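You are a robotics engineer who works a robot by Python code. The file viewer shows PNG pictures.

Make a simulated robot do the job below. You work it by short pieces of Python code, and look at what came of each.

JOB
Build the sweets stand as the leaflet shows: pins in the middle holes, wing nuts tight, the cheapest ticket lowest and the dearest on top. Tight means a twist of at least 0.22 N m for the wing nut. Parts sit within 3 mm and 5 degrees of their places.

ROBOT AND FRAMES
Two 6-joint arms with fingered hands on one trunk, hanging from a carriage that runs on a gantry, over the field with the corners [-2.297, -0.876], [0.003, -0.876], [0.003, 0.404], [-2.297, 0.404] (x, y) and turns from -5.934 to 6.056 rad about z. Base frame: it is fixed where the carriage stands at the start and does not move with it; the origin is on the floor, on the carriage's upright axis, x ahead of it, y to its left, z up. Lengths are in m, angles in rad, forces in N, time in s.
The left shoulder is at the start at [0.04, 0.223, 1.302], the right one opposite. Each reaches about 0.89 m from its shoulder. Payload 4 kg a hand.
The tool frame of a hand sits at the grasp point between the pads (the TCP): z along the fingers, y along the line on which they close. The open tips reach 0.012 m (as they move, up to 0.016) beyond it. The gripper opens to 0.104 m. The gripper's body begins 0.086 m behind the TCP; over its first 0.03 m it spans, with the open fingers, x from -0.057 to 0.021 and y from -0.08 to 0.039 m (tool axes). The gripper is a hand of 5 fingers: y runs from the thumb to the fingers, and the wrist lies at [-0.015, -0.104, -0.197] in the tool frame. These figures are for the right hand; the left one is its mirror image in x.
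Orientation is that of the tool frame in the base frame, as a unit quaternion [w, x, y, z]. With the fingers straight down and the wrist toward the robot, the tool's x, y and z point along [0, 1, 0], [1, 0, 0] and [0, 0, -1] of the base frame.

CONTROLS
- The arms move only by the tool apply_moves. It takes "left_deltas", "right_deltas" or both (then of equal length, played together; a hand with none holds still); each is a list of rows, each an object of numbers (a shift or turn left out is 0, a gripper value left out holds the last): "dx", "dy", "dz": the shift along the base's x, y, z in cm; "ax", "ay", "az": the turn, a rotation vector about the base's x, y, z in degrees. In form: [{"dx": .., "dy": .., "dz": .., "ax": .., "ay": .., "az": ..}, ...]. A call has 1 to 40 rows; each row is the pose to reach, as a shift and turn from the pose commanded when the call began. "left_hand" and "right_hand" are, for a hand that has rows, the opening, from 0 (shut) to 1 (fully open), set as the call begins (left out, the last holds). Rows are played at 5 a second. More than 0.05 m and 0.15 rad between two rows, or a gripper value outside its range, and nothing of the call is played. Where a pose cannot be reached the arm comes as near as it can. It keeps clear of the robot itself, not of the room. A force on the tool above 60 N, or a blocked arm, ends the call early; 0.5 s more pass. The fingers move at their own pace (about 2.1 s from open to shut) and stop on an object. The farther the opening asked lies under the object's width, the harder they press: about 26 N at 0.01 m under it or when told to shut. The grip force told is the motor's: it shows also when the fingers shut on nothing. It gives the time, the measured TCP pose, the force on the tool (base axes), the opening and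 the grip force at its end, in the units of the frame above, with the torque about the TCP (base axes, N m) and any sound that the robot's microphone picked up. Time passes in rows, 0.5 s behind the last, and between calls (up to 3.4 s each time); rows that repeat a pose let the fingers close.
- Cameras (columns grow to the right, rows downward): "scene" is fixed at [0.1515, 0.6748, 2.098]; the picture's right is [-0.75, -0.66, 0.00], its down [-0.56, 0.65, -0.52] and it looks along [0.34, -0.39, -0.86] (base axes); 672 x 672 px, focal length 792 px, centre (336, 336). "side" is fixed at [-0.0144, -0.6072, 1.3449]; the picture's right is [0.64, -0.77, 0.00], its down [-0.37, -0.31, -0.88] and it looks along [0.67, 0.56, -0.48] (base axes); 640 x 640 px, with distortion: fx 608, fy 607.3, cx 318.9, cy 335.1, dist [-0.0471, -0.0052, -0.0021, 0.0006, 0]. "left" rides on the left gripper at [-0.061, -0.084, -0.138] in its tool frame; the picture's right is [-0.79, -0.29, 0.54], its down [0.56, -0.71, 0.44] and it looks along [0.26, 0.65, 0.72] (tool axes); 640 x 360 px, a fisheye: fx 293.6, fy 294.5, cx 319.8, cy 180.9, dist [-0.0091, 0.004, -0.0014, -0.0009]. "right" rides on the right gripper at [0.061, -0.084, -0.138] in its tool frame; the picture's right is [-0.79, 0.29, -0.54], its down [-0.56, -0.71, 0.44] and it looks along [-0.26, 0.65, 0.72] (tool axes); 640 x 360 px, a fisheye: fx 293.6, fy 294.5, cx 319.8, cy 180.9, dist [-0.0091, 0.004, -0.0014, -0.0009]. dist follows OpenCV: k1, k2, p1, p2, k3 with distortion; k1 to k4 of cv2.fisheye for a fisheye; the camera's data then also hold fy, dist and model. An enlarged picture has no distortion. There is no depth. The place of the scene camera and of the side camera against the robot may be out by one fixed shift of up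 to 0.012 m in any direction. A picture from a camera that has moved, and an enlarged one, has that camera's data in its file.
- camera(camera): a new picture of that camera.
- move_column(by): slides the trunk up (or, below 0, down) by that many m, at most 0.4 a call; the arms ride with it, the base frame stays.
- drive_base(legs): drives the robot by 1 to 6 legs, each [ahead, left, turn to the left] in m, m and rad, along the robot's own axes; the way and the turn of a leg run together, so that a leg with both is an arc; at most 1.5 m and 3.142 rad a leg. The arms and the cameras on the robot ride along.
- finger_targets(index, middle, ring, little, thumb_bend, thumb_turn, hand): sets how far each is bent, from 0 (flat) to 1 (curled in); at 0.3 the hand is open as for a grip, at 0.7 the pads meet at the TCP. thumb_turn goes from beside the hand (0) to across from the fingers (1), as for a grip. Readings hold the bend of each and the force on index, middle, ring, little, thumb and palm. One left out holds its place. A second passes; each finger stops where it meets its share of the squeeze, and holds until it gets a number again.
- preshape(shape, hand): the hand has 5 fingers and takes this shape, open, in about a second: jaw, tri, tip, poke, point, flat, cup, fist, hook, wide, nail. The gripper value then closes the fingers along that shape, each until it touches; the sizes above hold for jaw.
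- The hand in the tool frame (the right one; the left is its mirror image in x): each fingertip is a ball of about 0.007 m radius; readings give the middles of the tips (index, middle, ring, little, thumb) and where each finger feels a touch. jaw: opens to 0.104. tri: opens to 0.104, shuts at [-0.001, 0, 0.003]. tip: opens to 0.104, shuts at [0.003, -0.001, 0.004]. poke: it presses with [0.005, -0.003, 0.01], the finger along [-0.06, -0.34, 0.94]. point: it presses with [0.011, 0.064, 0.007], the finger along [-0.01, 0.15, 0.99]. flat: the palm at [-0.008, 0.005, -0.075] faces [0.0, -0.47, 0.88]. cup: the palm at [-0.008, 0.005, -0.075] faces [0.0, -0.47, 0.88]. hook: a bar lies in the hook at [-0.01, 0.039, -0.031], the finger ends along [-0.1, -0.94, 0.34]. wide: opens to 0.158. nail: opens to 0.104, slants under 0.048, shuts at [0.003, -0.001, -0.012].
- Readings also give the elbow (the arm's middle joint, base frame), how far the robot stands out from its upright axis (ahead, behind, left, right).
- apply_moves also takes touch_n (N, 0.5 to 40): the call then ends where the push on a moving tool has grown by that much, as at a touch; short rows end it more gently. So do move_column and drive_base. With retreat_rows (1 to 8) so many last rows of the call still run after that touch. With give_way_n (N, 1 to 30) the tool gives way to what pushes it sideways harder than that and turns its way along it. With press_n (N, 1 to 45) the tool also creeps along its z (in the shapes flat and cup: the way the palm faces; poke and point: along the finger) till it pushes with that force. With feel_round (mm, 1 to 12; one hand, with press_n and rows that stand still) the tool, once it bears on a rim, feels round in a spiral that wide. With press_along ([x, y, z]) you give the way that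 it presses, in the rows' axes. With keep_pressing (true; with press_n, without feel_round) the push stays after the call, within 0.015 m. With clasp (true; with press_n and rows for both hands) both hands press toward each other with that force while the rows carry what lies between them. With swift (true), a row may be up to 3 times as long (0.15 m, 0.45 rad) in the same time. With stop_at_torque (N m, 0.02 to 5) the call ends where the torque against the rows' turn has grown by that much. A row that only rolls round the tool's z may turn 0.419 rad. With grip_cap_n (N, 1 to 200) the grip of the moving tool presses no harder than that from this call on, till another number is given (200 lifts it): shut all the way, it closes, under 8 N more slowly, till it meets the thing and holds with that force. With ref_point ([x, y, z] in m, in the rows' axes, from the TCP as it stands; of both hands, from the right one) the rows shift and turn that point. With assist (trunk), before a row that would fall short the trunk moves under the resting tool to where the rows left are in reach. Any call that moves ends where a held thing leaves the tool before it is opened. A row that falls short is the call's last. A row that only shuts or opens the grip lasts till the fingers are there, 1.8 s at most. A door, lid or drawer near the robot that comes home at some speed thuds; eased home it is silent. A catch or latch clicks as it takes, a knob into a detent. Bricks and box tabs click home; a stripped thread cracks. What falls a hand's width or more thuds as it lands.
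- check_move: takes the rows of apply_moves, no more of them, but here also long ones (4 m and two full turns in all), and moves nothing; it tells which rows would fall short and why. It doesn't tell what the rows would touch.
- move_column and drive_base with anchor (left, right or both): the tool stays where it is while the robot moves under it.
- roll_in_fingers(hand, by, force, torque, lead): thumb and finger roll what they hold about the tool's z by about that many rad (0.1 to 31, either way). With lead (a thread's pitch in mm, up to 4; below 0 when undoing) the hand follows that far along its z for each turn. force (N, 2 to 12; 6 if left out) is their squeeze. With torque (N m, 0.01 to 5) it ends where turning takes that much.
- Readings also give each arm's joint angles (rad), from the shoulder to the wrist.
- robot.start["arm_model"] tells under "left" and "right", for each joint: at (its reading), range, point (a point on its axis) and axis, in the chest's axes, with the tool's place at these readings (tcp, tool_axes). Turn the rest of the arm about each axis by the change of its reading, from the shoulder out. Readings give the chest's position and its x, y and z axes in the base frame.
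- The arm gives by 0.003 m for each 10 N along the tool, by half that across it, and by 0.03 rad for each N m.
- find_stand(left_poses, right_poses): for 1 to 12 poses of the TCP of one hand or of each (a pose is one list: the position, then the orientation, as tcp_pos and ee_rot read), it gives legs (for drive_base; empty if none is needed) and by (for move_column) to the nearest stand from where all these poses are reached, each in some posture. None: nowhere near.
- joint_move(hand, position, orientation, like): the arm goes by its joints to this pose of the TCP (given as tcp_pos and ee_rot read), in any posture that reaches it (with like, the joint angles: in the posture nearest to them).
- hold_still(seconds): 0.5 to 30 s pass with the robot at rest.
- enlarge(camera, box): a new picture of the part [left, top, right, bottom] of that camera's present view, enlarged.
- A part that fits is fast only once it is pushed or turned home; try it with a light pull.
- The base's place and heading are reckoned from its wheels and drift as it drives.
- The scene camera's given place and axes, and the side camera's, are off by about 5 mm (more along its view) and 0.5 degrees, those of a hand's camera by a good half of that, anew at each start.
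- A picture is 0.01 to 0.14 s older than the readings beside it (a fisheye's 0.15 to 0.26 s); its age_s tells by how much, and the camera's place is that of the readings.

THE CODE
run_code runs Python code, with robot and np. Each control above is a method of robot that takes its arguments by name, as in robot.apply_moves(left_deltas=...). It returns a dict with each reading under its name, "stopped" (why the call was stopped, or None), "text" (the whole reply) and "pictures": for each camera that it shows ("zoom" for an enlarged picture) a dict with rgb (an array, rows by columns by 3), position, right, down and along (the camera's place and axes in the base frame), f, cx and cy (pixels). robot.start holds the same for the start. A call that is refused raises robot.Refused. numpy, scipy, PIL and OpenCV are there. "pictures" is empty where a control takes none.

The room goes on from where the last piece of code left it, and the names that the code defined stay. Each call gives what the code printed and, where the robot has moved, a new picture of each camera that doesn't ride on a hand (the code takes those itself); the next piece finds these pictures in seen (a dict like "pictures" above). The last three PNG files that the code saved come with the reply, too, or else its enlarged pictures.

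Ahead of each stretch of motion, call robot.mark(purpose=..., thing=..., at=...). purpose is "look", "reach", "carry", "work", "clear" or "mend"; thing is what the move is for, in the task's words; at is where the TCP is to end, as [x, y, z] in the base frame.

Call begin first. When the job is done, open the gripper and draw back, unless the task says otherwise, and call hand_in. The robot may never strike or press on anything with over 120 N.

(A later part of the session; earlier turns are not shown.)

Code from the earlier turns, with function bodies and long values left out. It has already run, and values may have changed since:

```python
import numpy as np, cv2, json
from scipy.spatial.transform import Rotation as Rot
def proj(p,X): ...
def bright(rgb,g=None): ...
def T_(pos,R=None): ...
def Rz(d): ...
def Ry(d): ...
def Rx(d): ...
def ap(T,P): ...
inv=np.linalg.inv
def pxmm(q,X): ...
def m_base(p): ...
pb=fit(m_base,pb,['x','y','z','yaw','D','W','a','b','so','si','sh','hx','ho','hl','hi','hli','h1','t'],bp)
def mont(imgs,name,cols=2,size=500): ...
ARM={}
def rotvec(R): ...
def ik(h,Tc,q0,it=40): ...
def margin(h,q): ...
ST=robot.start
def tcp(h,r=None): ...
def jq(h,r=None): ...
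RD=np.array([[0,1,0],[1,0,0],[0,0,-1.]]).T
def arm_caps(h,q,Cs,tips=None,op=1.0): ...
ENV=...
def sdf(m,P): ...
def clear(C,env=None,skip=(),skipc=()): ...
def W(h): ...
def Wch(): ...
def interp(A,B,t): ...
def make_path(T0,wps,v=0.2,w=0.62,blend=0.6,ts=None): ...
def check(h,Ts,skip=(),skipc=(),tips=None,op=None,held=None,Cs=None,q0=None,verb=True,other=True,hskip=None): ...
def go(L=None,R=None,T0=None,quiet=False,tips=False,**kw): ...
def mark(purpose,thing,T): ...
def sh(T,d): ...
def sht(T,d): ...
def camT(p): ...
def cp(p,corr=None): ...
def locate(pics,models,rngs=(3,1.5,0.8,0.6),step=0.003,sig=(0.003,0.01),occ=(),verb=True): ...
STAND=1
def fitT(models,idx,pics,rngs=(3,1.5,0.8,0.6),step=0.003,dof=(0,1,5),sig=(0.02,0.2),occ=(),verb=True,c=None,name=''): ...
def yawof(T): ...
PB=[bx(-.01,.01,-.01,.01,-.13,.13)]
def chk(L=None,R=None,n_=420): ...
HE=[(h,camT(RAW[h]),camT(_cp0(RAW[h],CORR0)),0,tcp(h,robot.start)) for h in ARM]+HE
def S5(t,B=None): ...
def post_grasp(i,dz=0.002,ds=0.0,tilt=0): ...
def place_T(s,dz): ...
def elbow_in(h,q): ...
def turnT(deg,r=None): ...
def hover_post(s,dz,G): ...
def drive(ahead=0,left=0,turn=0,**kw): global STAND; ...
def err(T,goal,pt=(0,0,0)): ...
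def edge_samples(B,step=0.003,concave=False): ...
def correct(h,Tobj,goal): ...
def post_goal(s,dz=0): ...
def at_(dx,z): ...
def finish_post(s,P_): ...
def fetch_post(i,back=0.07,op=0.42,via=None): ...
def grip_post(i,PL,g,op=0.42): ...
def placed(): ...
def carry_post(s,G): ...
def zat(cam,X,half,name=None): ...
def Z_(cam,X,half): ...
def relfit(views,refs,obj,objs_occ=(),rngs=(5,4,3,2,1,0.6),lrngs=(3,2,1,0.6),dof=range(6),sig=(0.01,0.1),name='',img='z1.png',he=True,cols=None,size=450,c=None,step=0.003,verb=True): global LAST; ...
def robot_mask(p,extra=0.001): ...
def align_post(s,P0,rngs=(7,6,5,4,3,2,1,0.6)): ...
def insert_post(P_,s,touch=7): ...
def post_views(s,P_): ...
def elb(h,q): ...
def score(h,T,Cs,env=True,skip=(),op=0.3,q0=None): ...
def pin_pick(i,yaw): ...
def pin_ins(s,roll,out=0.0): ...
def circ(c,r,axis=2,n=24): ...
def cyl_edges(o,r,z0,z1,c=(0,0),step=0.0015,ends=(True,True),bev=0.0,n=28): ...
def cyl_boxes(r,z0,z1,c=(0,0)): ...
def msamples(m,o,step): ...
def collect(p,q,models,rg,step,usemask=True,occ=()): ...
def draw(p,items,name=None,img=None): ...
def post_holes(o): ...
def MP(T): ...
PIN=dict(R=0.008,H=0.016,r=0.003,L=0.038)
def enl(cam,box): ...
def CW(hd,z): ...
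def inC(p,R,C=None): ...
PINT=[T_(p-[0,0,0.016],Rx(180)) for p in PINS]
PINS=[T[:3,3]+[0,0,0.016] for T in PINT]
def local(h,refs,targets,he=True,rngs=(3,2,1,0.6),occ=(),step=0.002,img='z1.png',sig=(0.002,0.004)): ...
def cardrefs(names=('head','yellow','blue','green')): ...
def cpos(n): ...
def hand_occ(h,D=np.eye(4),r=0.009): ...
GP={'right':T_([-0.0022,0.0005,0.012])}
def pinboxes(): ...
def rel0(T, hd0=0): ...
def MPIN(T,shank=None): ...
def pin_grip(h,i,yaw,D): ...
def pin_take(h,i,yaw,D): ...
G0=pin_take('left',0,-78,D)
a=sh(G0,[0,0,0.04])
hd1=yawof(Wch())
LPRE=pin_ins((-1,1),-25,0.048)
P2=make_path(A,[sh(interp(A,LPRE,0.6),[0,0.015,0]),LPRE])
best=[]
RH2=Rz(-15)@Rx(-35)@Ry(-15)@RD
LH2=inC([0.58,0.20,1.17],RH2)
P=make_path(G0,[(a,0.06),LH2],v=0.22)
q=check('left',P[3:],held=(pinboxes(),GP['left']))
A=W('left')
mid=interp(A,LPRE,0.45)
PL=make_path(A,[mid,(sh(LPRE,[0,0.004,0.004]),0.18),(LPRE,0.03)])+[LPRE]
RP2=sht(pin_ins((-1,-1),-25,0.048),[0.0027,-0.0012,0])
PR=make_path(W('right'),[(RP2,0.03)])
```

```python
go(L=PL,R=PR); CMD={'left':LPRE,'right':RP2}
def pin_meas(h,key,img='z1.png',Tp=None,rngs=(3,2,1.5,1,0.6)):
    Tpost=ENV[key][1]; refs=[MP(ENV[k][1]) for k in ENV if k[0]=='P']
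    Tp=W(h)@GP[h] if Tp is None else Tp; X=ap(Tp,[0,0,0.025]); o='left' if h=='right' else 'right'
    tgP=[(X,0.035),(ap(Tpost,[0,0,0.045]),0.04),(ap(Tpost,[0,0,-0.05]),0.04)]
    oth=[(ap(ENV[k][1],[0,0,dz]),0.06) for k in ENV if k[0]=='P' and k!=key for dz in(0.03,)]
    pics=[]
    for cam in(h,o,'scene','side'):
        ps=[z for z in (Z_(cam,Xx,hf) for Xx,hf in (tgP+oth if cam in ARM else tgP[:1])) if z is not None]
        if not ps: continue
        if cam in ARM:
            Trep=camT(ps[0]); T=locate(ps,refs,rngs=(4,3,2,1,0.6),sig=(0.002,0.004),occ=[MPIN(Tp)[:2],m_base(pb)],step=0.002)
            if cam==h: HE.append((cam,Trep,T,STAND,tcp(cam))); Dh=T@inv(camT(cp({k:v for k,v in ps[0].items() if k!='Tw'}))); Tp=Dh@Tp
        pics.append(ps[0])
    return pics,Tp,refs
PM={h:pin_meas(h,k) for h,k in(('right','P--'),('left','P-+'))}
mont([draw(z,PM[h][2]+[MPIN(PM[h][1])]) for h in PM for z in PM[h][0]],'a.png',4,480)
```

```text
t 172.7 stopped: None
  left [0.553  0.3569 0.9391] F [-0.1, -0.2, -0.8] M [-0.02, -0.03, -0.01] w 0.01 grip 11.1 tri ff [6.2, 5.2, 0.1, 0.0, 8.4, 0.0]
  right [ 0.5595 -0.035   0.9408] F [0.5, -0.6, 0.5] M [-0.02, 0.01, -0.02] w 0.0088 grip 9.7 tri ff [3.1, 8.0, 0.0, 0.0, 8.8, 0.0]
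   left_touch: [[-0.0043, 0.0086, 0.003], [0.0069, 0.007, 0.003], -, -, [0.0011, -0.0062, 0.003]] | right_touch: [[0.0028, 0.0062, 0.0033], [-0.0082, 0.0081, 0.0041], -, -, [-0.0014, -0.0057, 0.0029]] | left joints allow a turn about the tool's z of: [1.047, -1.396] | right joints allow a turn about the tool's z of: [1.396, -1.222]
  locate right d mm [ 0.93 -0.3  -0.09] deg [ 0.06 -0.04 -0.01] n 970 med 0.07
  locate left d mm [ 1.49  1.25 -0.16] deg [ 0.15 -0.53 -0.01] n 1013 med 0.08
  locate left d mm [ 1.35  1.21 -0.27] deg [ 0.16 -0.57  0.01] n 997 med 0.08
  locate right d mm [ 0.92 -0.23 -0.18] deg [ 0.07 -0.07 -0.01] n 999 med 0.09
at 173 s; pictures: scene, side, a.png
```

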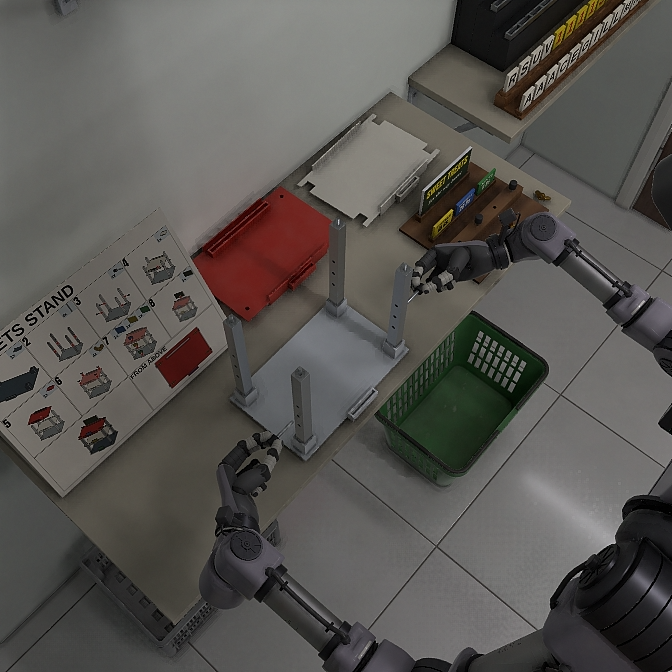

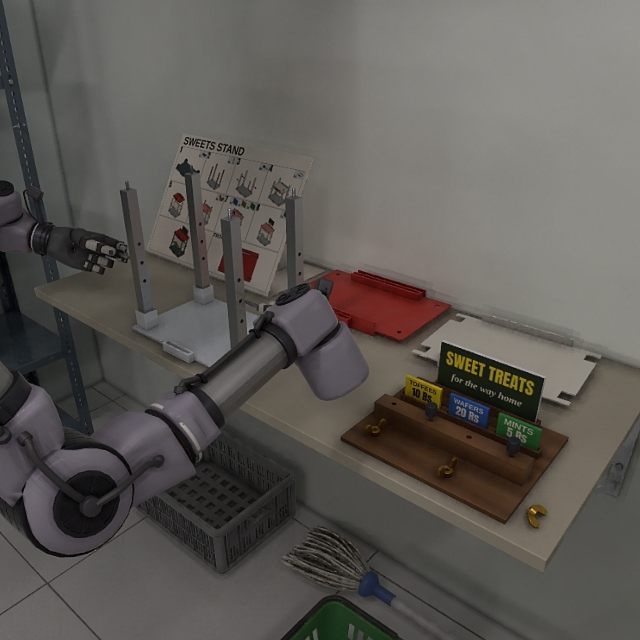

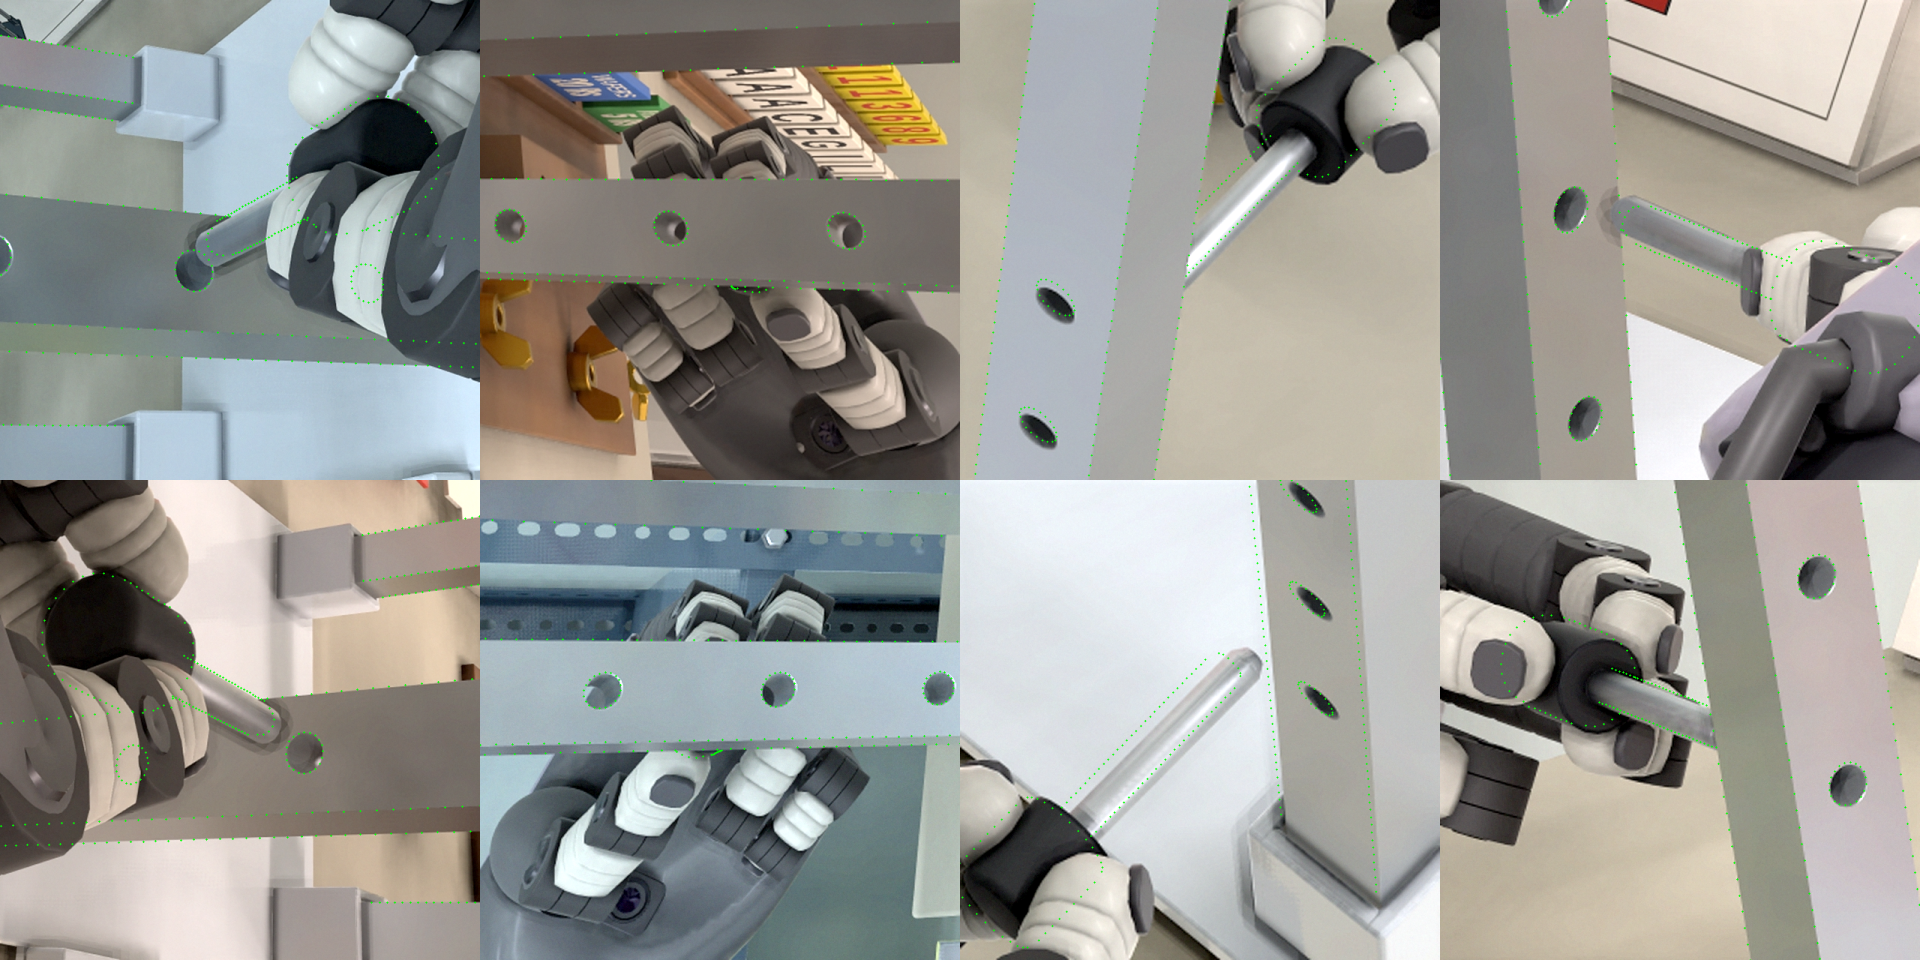

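```python
def nost(p): q={k:v for k,v in p.items() if k!='st'}; return q
def refit_posts(keys=None,cams=('scene','side','left','right'),it=2):
    keys=keys or [k for k in ENV if k[0]=='P']; allk=[k for k in ENV if k[0]=='P']
    PIC={c:{k:[z for z in (Z_(c,ap(ENV[k][1],[0,0,dz]),0.055) for dz in(-0.035,0.075)) if z is not None] for k in allk} for c in cams}
    for i in range(it):
        for c in cams:
            ps=[z for k in allk for z in PIC[c][k]]
            if c in ARM and ps: locate(ps,[MP(ENV[k][1]) for k in allk],rngs=(3,2,1,0.6) if i==0 else (0.8,),sig=(0.002,0.004),occ=[m_base(pb)],verb=i==it-1)
        for k in keys:
            T2=fitT([MP(ENV[k][1])],[0],[z for c in cams for z in PIC[c][k]],rngs=(1.5,0.8,0.6),dof=range(6),sig=(0.001,0.01),name=k,occ=[m_base(pb)]+[(PB,ENV[o][1]) for o in allk if o!=k],verb=False)
            ENV[k]=(ENV[k][0],T2)
            if i==it-1: print(k,end=''); err(T2,post_goal((1 if k[1]=='+' else -1,1 if k[2]=='+' else -1)))
refit_posts()
```

```text
  locate left d mm [-1.06  0.18  0.36] deg [0.03 0.   0.11] n 1302 med 0.05
  locate right d mm [-0.01 -0.21  0.04] deg [0.01 0.01 0.02] n 1362 med 0.06
P+-  off at point (mm, goal axes) [-0.1  -0.91  0.06] rot deg [ 0.15 -0.13  0.01]
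P--  off at point (mm, goal axes) [-0.16 -0.77  0.04] rot deg [ 0.22 -0.16  1.24]
P++  off at point (mm, goal axes) [-0.15 -0.43  0.08] rot deg [ 0.16 -0.09  0.68]
P-+  off at point (mm, goal axes) [-0.44 -0.83  0.01] rot deg [ 0.2  -0.1  -0.08]
at 173 s; pictures: 915_zoom.png, 916_zoom.png, 917_zoom.png
```

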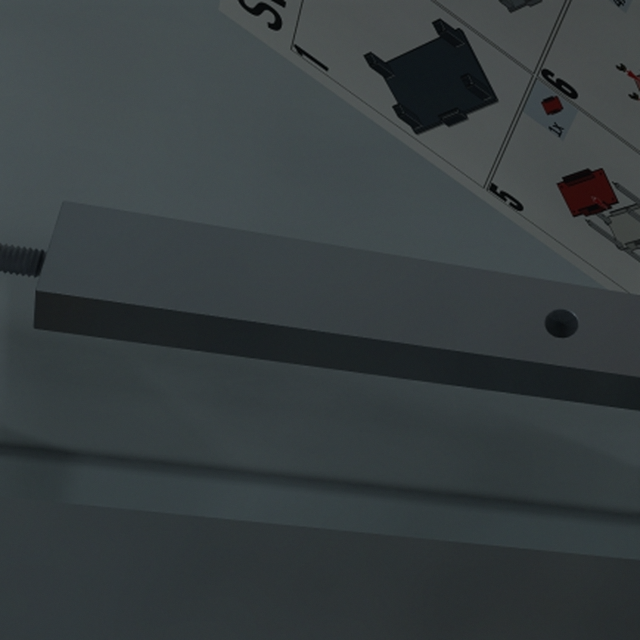

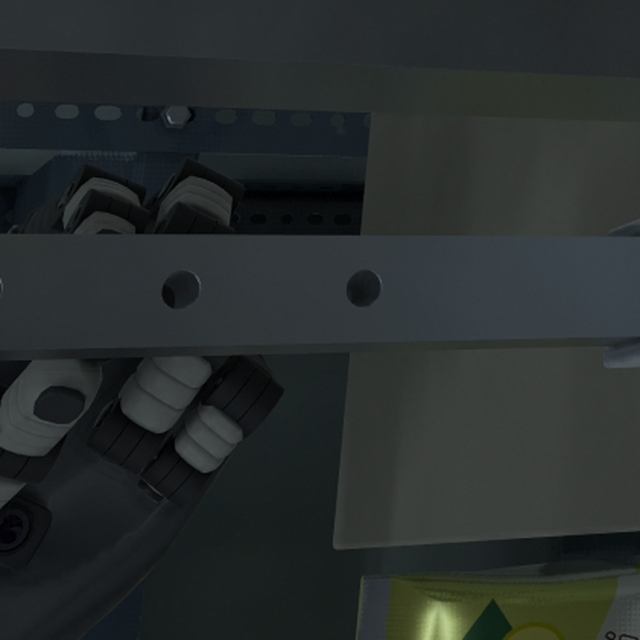

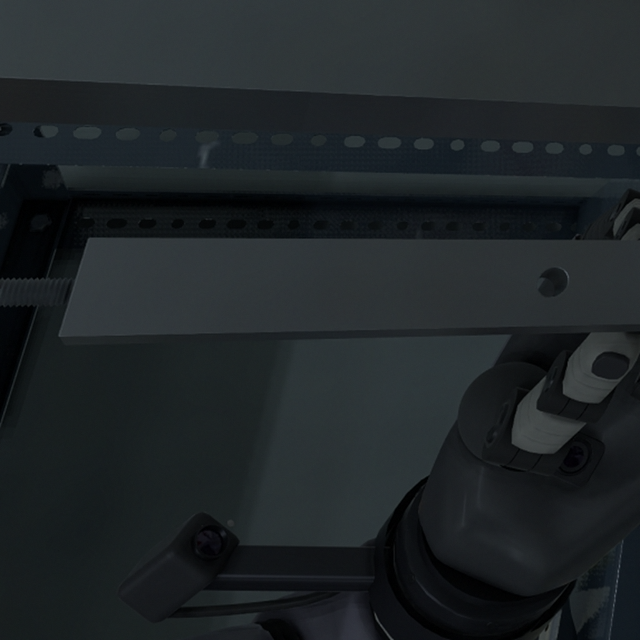

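```python
def nomask(p): p['_m']=np.zeros(p['rgb'].shape[:2],np.uint8); return p
def pin_goal(key,gap=0.0):
    s=1 if key[2]=='+' else -1; return ENV[key][1]@T_([0,s*(0.01+gap),0],Rx(90*s))
def pin_fit(h,key,Tp=None,rngs=(2,1.5,1,0.6),verb=False):
    Tpost=ENV[key][1]; refs=[MP(ENV[k][1]) for k in ENV if k[0]=='P']
    Tp=W(h)@GP[h] if Tp is None else Tp; X=ap(Tp,[0,0,0.022]); o='left' if h=='right' else 'right'
    tgP=[(X,0.033),(ap(Tpost,[0,0,0.0]),0.05),(ap(Tpost,[0,0,0.08]),0.06)]
    oth=[(ap(ENV[k][1],[0,0,0.03]),0.06) for k in ENV if k[0]=='P' and k!=key]
    pics=[]
    for cam in(h,'scene','side',o):
        ps=[z for z in (Z_(cam,Xx,hf) for Xx,hf in (tgP+oth if cam in ARM else tgP)) if z is not None]
        if len(ps)<2: continue
        if cam in ARM: locate(ps,refs,rngs=(4,3,2,1,0.6),sig=(0.002,0.004),occ=[MPIN(Tp)[:2],m_base(pb)],step=0.002,verb=verb)
        else: locate(ps,[MP(Tpost)],rngs=(1.2,0.8,0.6),sig=(0.0007,0.0001),occ=[MPIN(Tp)[:2],m_base(pb)]+[r for r in refs if r[1] is not Tpost],step=0.002,verb=verb)
        pics.append(ps[0])
    # own camera: only the far part of the shank and the knob's free side are seen
    for p in pics:
        nomask(p)
        if p['cam']!=h:
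            m=robot_mask(p); Pm=ap(Tp,np.c_[np.zeros((30,2)),np.linspace(0.004,0.038,30)]); q=cp(p); k=pxmm(q,X)
            far=[c for c in (arm_caps(hh,jq(hh),Wch(),ST[hh+'_fingertips']) for hh in ARM) for c in c]
            vis=[not any(segdist(q['position'],Pp,a,b)<r*0.75 for a,b,r,n in far) for Pp in Pm]
            m=np.ones_like(p['_m'])
            for (u,v),ok in zip(proj(q,Pm),vis):
                if ok: cv2.circle(m,(int(u),int(v)),int(4.8*k),0,-1)
            if p['cam']=='scene' and vis[0]:
                for u,v in proj(q,ap(Tp,[[0,0,0.001]])): cv2.circle(m,(int(u),int(v)),int(8.5*k),0,-1)
            p['_m']=m
        else:
            q=cp(p); k=pxmm(q,X); m=np.ones_like(p['_m'])
            for u,v in proj(q,ap(Tp,np.c_[np.zeros((8,2)),np.linspace(0.026,0.038,8)])): cv2.circle(m,(int(u),int(v)),int(5*k),0,-1)
            p['_m']=m
    Tf=fitT([MPIN(Tp)],[0],pics,rngs=rngs,dof=range(6),sig=(0.002,0.04),step=0.001,occ=refs,name='pin '+h)
    E=inv(pin_goal(key))@Tf; tip=ap(E,[0,0,PIN['L']]); Rg=pin_goal(key)[:3,:3]
    print('   tip off hole (world mm)',np.round(Rg@tip*1000,2),'axis',np.round(np.degrees(Rg@(E[:3,2]-[0,0,1])),2))
    return Tf,[draw(z,refs+[MPIN(Tf)]) for z in pics]
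def segdist(p0,p1,a,b):
    t=np.linspace(0,1,12)[:,None]; Q=a+(b-a)*t; d=p1-p0; s=np.clip((Q-p0)@d/(d@d),0,1); return np.linalg.norm(p0+s[:,None]*d-Q,axis=1).min()
TPN={};ims=[]
for h,k in(('right','P--'),('left','P-+')):
    TPN[h],im=pin_fit(h,k,PM[h][1],verb=True); ims+=im[:3]
mont(ims,'a.png',3,560)
```

```text
locate right d mm [ 0.88 -0.64  0.42] deg [ 0.01 -0.02  0.02] n 1415 med 0.05
  locate scene d mm [-0.97  1.48  4.91] deg [0. 0. 0.] n 602 med 0.03
  locate side d mm [ 0.12  0.14 -0.31] deg [-0. -0.  0.] n 408 med 0.03
  locate left d mm [0.24 1.49 0.12] deg [ 0.16 -0.57  0.11] n 1160 med 0.04
  fit pin right d mm [-0.67  1.17  0.33] deg [ 1.97 -0.17  1.32] n [37, 50, 52, 0] med 0.06 in 0.97
   tip off hole (world mm) [ 0.93 -9.36  2.13] axis [ 0.55 -0.02  1.93]
  locate left d mm [0.18 1.52 0.48] deg [ 0.21 -0.56  0.11] n 1350 med 0.05
  locate scene d mm [-0.57  0.55  4.2 ] deg [ 0.  0. -0.] n 667 med 0.03
  locate side d mm [-0.05 -0.08 -0.11] deg [-0. -0.  0.] n 433 med 0.03
  locate right d mm [ 0.88 -0.62  0.18] deg [ 0.04 -0.03  0.02] n 1131 med 0.04
  fit pin left d mm [-0.22 -1.99 -0.7 ] deg [-1.89 -0.01 -1.54] n [36, 77, 50, 0] med 0.06 in 0.98
   tip off hole (world mm) [ 0.86 13.53 -0.11] axis [-1.32  0.02  1.86]
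at 173 s; pictures: a.png
```

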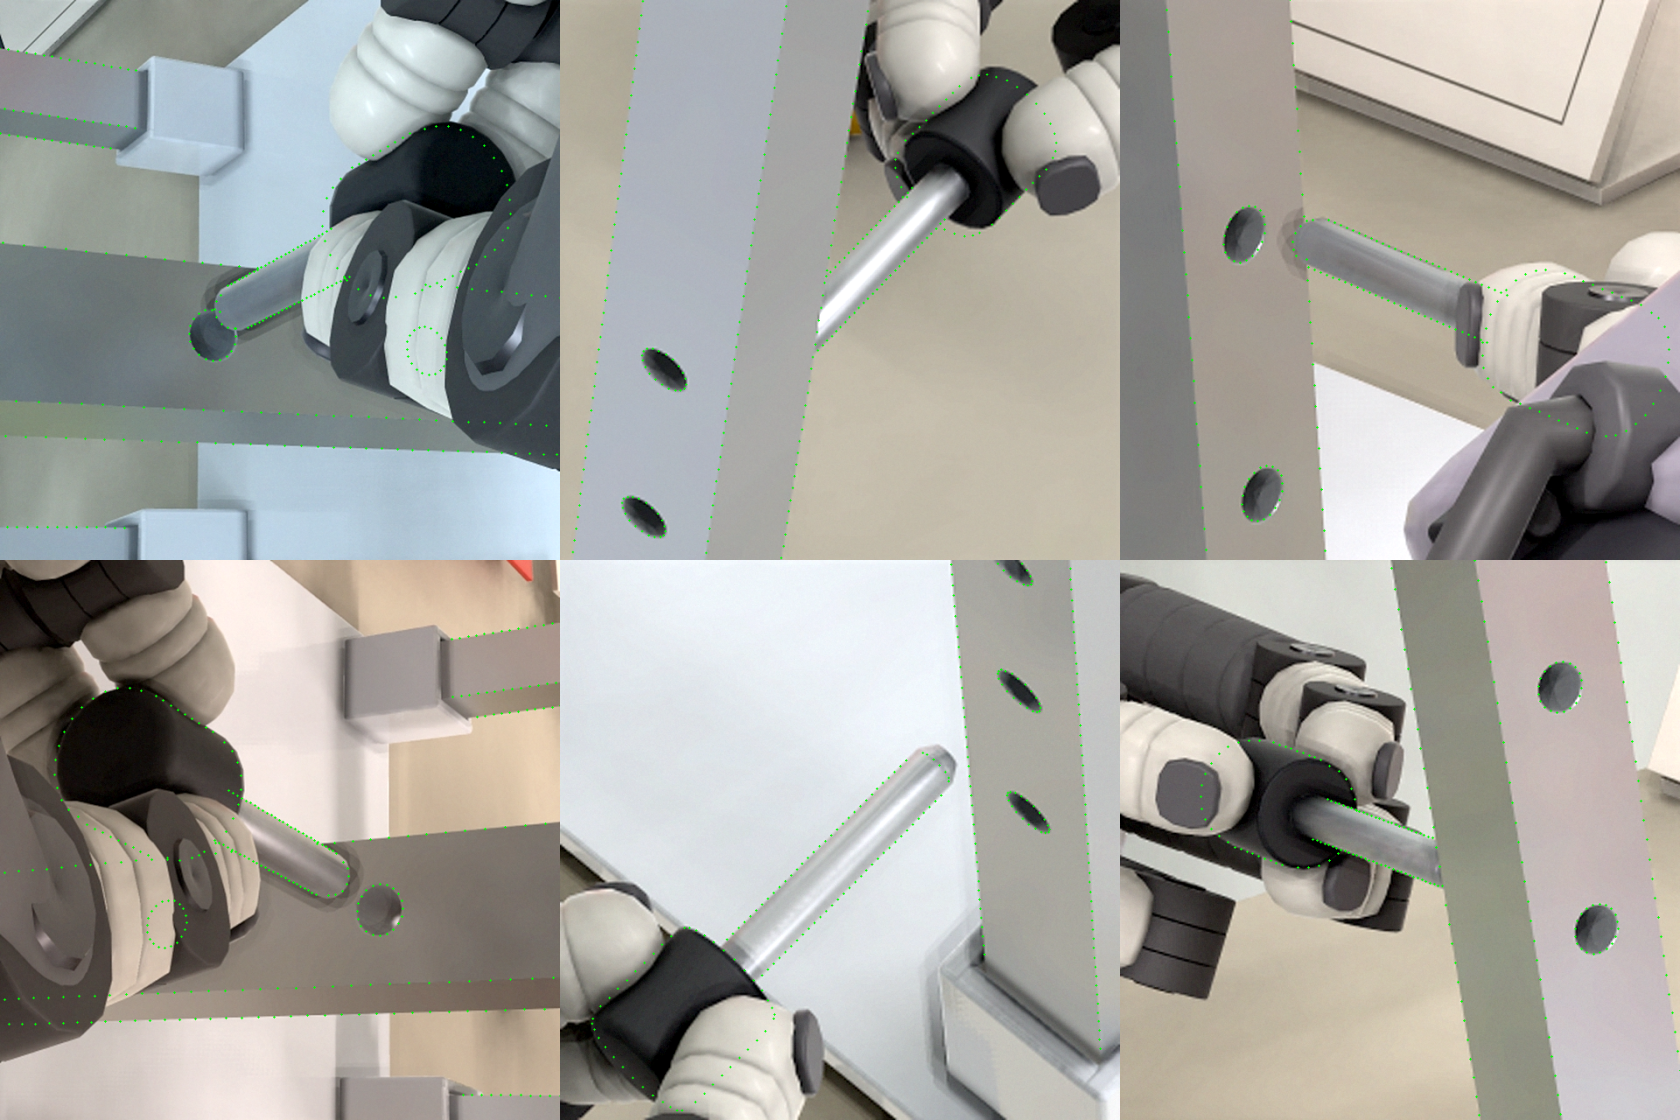

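```python
def align_pin(key,Tf,gap):
    g=pin_goal(key,gap); a=Tf[:3,2]; b=g[:3,2]; ax=np.cross(a,b); R=Rot.from_rotvec(ax/np.linalg.norm(ax)*np.arcsin(np.linalg.norm(ax))).as_matrix()
    return T_(g[:3,3],R@Tf[:3,:3])
def pin_path(h,key,Tf,end=-0.0012):
    T0=W(h); K=lambda gap:align_pin(key,Tf,gap)@inv(Tf)@T0
    A=K(0.040); P=[interp(T0,A,s) for s in(0.3,0.7,1)]
    gaps=[0.038,0.0365,0.035,0.0335,0.032,0.029,0.025,0.021,0.017,0.013,0.009,0.006,0.004,0.0025,0.0015,0.0005,-0.0004,end]
    return P+[K(g) for g in gaps]
PR=pin_path('right','P--',TPN['right']); PL=pin_path('left','P-+',TPN['left'])
W0={h:W(h) for h in ARM}
mark('work','pin',PR[-1]); r=go(L=PL,R=PR,touch_n=5)
for h,k in(('right','P--'),('left','P-+')): err(W(h)@inv(W0[h])@TPN[h],align_pin(k,TPN[h],0))
mont([bright(Z_(c,ENV[k][1][:3,3],0.04)['rgb']) for k in('P--','P-+') for c in('scene','side','left','right')],'a.png',4,420)
```

```text
t 177.1 stopped: None
  left [0.5527 0.3068 0.94  ] F [0.3, -0.4, -1.3] M [0.0, 0.0, -0.03] w 0.01 grip 10.7 tri ff [6.2, 5.4, 0.0, 0.0, 8.7, 0.0]
  right [0.5565 0.0125 0.9393] F [-1.0, -0.2, -0.8] M [0.0, -0.01, 0.04] w 0.0096 grip 10.7 tri ff [2.8, 7.8, 0.1, 0.0, 8.3, 0.0]
   left_touch: [[-0.004, 0.0082, 0.0026], [0.0073, 0.007, 0.0049], -, -, [0.0, -0.0062, 0.0023]] | right_touch: [[0.0026, 0.0055, 0.0034], [-0.0083, 0.0079, 0.0038], -, -, [-0.0013, -0.0064, 0.003]] | left joints allow a turn about the tool's z of: [1.396, -1.571] | right joints allow a turn about the tool's z of: [1.396, -1.396]
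  off at point (mm, goal axes) [-1.57 -0.63  2.16] rot deg [ 0.01  0.34 -0.1 ]
  off at point (mm, goal axes) [0.05 1.4  0.47] rot deg [0.25 0.07 0.3 ]
at 177 s; pictures: scene, side, a.png
```

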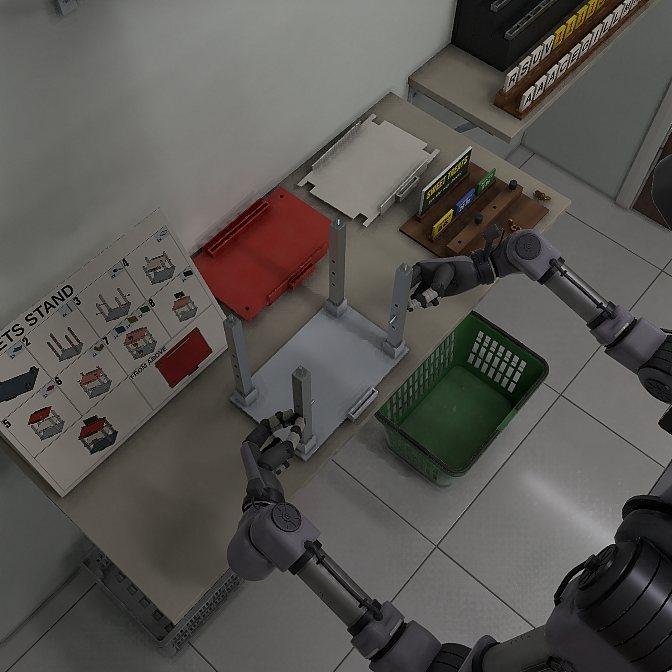

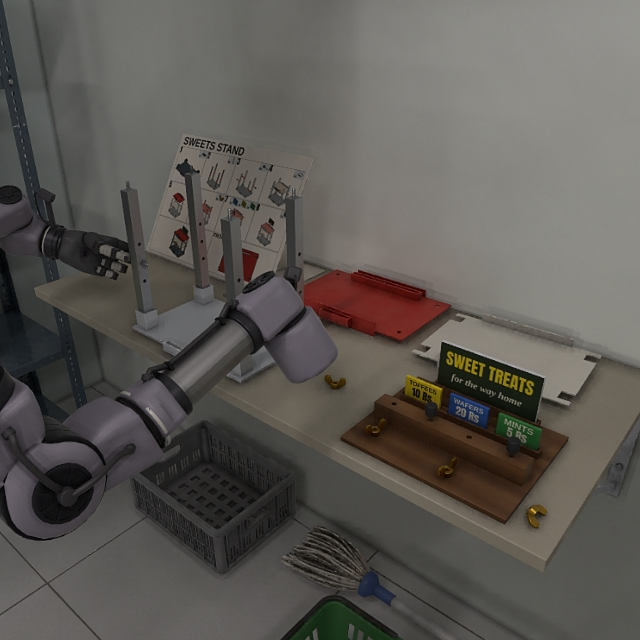

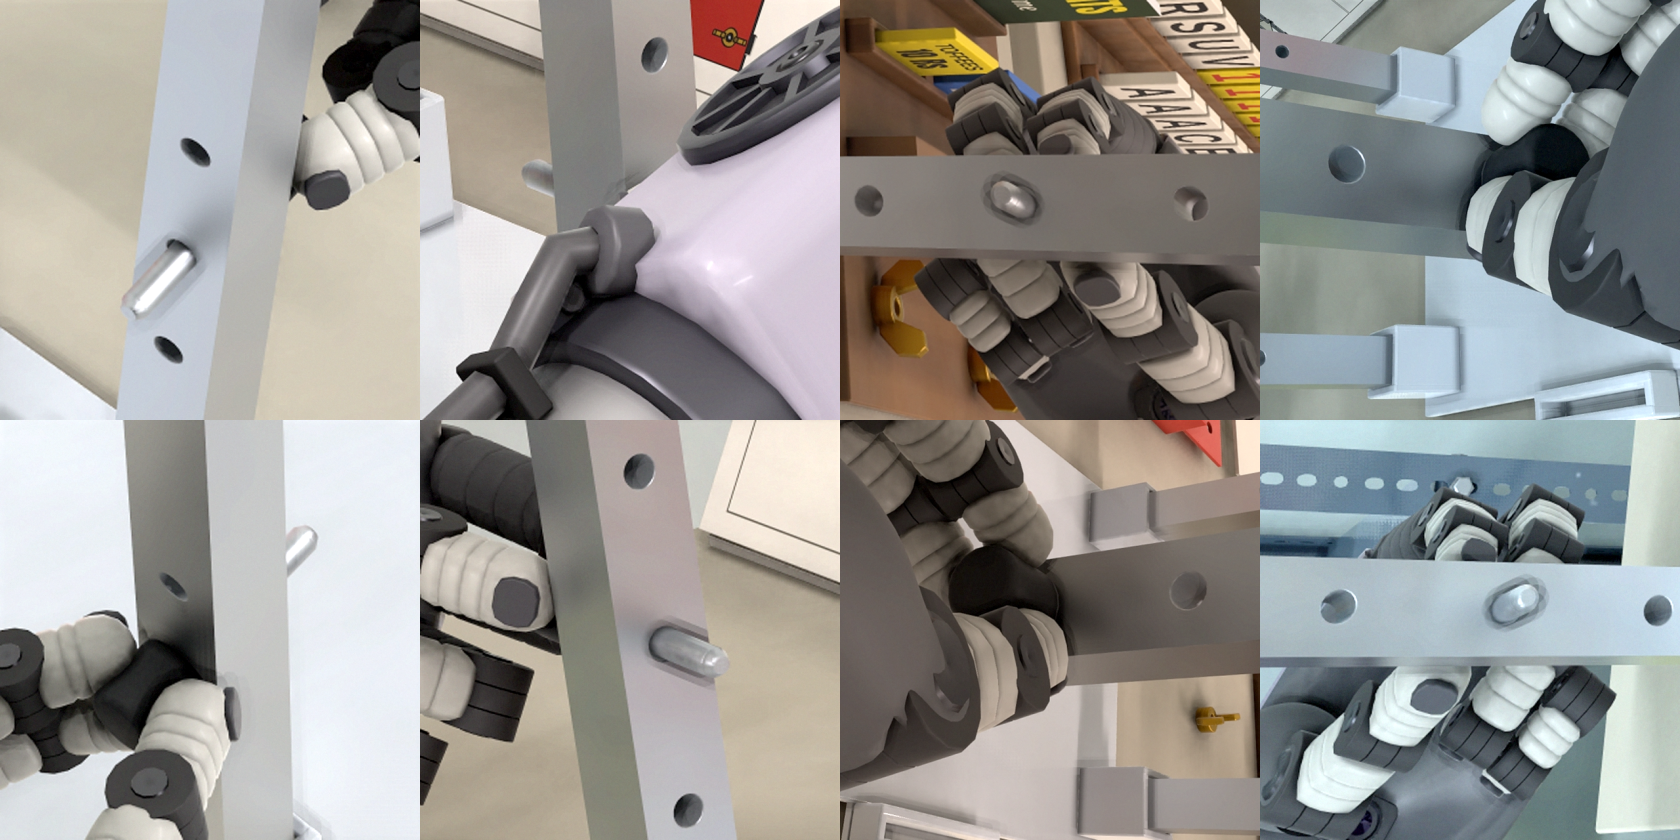

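```python
def pin_check(key,cams=('scene','side','left','right'),img=None):
    Tpost=ENV[key][1]; g=pin_goal(key,0.001); pics=[]
    for c in cams:
        z=Z_(c,ap(g,[0,0,0.014]),0.04)
        if z is None: continue
        zz=[z]+[y for y in (Z_(c,ap(Tpost,[0,0,0.06]),0.07),) if y is not None]
        if c in('scene','side'): pics.append(z)
    nomask_=[nomask(dict(p)) for p in pics]
    m=list(MPIN(g)); m[2]=lambda P:P[:,2]>0.023
    T=fitT([tuple(m)],[0],nomask_,rngs=(2,1,0.6),dof=(0,1,2),sig=(0.002,0.04),step=0.001,occ=[MP(Tpost)],name=key)
    print('   gap mm',np.round(-(inv(pin_goal(key))@T)[2,3]*1000,2))
    return [draw(z,[MP(Tpost),MPIN(T)]) for z in pics]
refit_posts(['P--','P-+'],it=1)
mont(pin_check('P--')+pin_check('P-+'),'a.png',2,600)
```

```text
locate left d mm [ 1.43  1.26 -1.32] deg [-0.21 -0.27  0.07] n 1159 med 0.08
  locate right d mm [ 0.72 -0.54  1.31] deg [ 0.04 -0.08  0.05] n 1281 med 0.08
P--  off at point (mm, goal axes) [-0.19 -1.05 -0.3 ] rot deg [ 0.13 -0.16  0.69]
P-+  off at point (mm, goal axes) [-0.56 -1.46  0.17] rot deg [ 0.73 -0.1  -0.08]
  fit P-- d mm [ 1.21  1.32 -0.66] deg [0. 0. 0.] n [21, 7] med 0.07 in 1.00
   gap mm -0.29
  fit P-+ d mm [-0.96 -0.2   1.09] deg [0. 0. 0.] n [10, 25] med 0.02 in 0.95
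   gap mm 0.83
at 177 s; pictures: a.png
```

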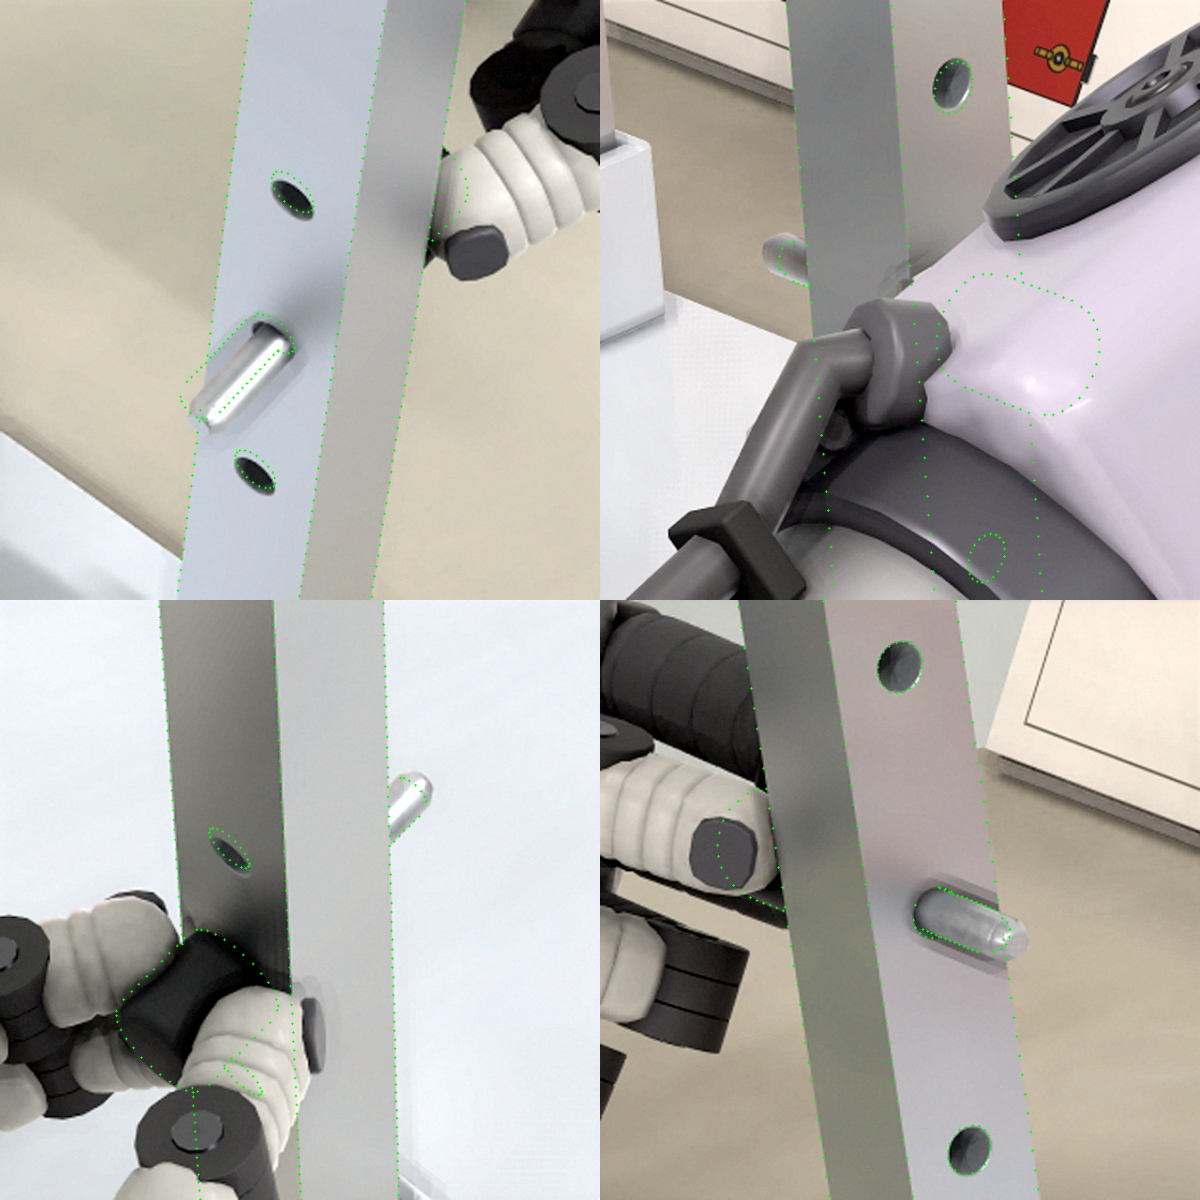

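```python
PIN['L']=0.0375
CMD={'left':PL[-1],'right':PR[-1]}
TRc=sht(CMD['right'],[0,0,0.0013]); mark('work','pin',TRc)
go(R=[sht(CMD['right'],[0,0,0.0007]),TRc],T0=CMD,touch_n=4,quiet=True); CMD['right']=TRc; print(ST['right_force'])
for k in('P--','P-+'): ENV['pin'+k]=(cyl_boxes(0.008,-0.016,0)+pinboxes(),pin_goal(k))
R3=sh(pin_pick(3,0),[0,0,0.035]); a=sht(CMD['right'],[0,0,-0.035]); 
PR=[CMD['right']]+make_path(CMD['right'],[(a,0.1),sh(interp(a,R3,0.6),[-0.01,0,0.03]),(sh(R3,[0,0,0.006]),0.2),(R3,0.03)],v=0.22)+[R3]
LHI=inC([0.60,0.21,1.17],Rz(-20)@Rx(-35)@Ry(-15)@RD); a=sht(CMD['left'],[0,0,-0.04]); m_=interp(a,LHI,0.6); m_[1,3]=0.352
PL=[CMD['left']]+make_path(CMD['left'],[(a,0.1),m_,LHI],v=0.18)
check('right',PR[4:],op=0.27); q=check('left',PL[4:],op=0.27)
print([clear(arm_caps('left',q,turnT(hd)@Wch(),op=0.27))[0] for hd in range(0,-55,-5)])
ok=chk(PL,PR)
```

```text
[0.4, -0.2, 0.6]
  right 17 rows; margin 0.64 maxdq 0.14 clear (0.0238, 'pin3', 't0', 15) self (0.3278, 't4', 't4', 0) held (9,) q [ 0.53  0.57  1.18  0.63 -1.13 -0.23]
  left 12 rows; margin 0.41 maxdq 0.10 clear (0.0232, 'pinP-+', 't1', 0) self (0.3072, 't0', 't0', 0) held (9,) q [ 0.68  0.34  1.91  0.97 -1.59  0.43]
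[0.089, 0.0811, 0.0774, 0.0965, 0.0699, 0.0534, 0.0522, 0.0622, 0.0799, 0.0599, 0.0415]
  check_move: every row is in reach
at 178 s; pictures: scene, side
```

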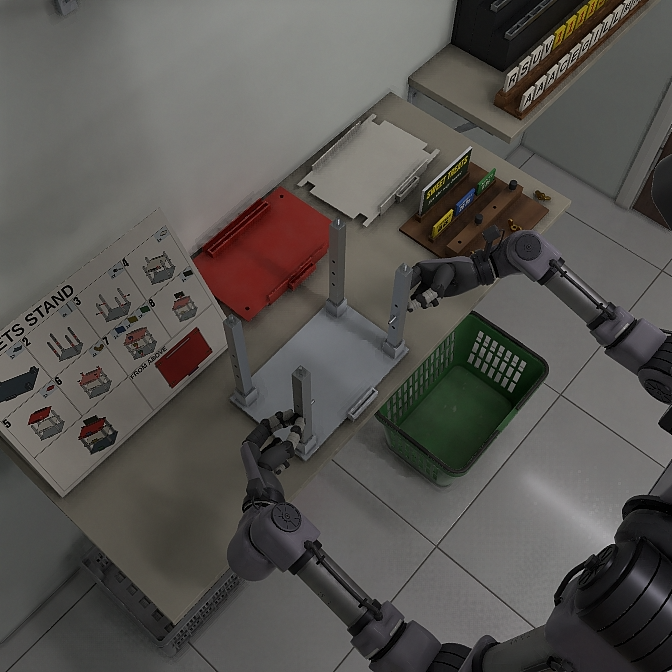

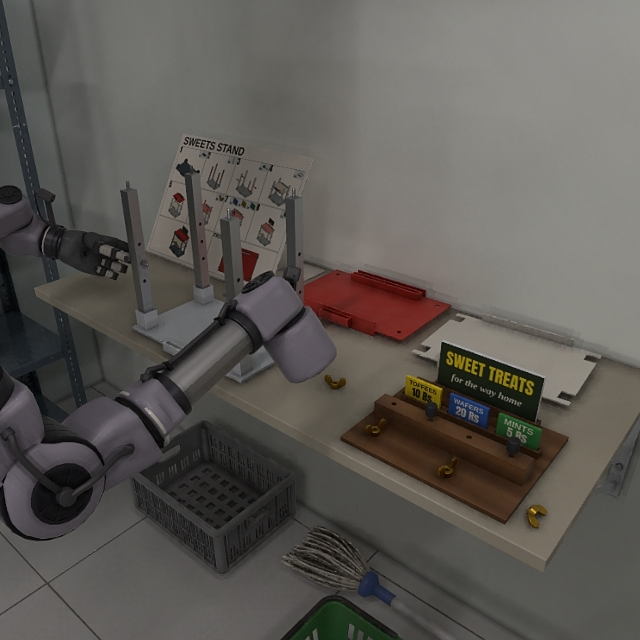

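```python
mark('clear','pin',sht(CMD['right'],[0,0,-0.035]))
go(L=[CMD['left']],R=[CMD['right']],T0=CMD,left_hand=0.27,right_hand=0.27,quiet=True)
mark('reach','pin',R3)
go(L=PL[1:],R=PR[1:],T0=CMD); CMD={'left':LHI,'right':R3}
tg=[(cpos('yellow')-[0,0,0.01],0.045),(cpos('blue')-[0,0,0.01],0.045),(cpos('green')-[0,0,0.01],0.045),(cpos('head')+[0,0.04,-0.02],0.06),(PINS[1]-[0,0,0.008],0.03),(PINS[3]-[0,0,0.008],0.03)]
D=local('right',cardrefs()+[MPIN(PINT[i],0.008) for i in(1,3)],tg,he=True,rngs=(5,4,3,2,1,0.6))
print((ap(D,PINS[3])-PINS[3])*1000,np.degrees(rotvec(D[:3,:3])))
mont([bright(Z_(c,ap(pin_goal(k),[0,0,0.01]),0.04)['rgb']) for k in('P--','P-+') for c in('scene','side')],'a.png',4,400)
```

```text
t 183.4 stopped: None
  left [0.6028 0.3272 1.1684] F [-0.4, -0.9, -0.1] M [-0.01, -0.01, -0.01] w 0.0293 grip 0.1 tri ff [0.0, 0.0, 0.0, 0.0, 0.0, 0.0]
  right [ 0.6046 -0.4138  0.892 ] F [-0.2, -0.6, -0.7] M [0.01, -0.01, 0.0] w 0.0278 grip 0.0 tri ff [0.1, 0.0, 0.0, 0.1, 0.0, 0.0]
   left joints allow a turn about the tool's z of: [1.571, -0.698] | right joints allow a turn about the tool's z of: [1.92, -0.698]
  locate right d mm [ 1.12 -1.72 -0.21] deg [ 0.12 -0.11  0.33] n 725 med 0.06
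[-1.7833  0.8708  0.1704] [-0.1205  0.1072 -0.3272]
at 183 s; pictures: scene, side, z1.png, a.png
```

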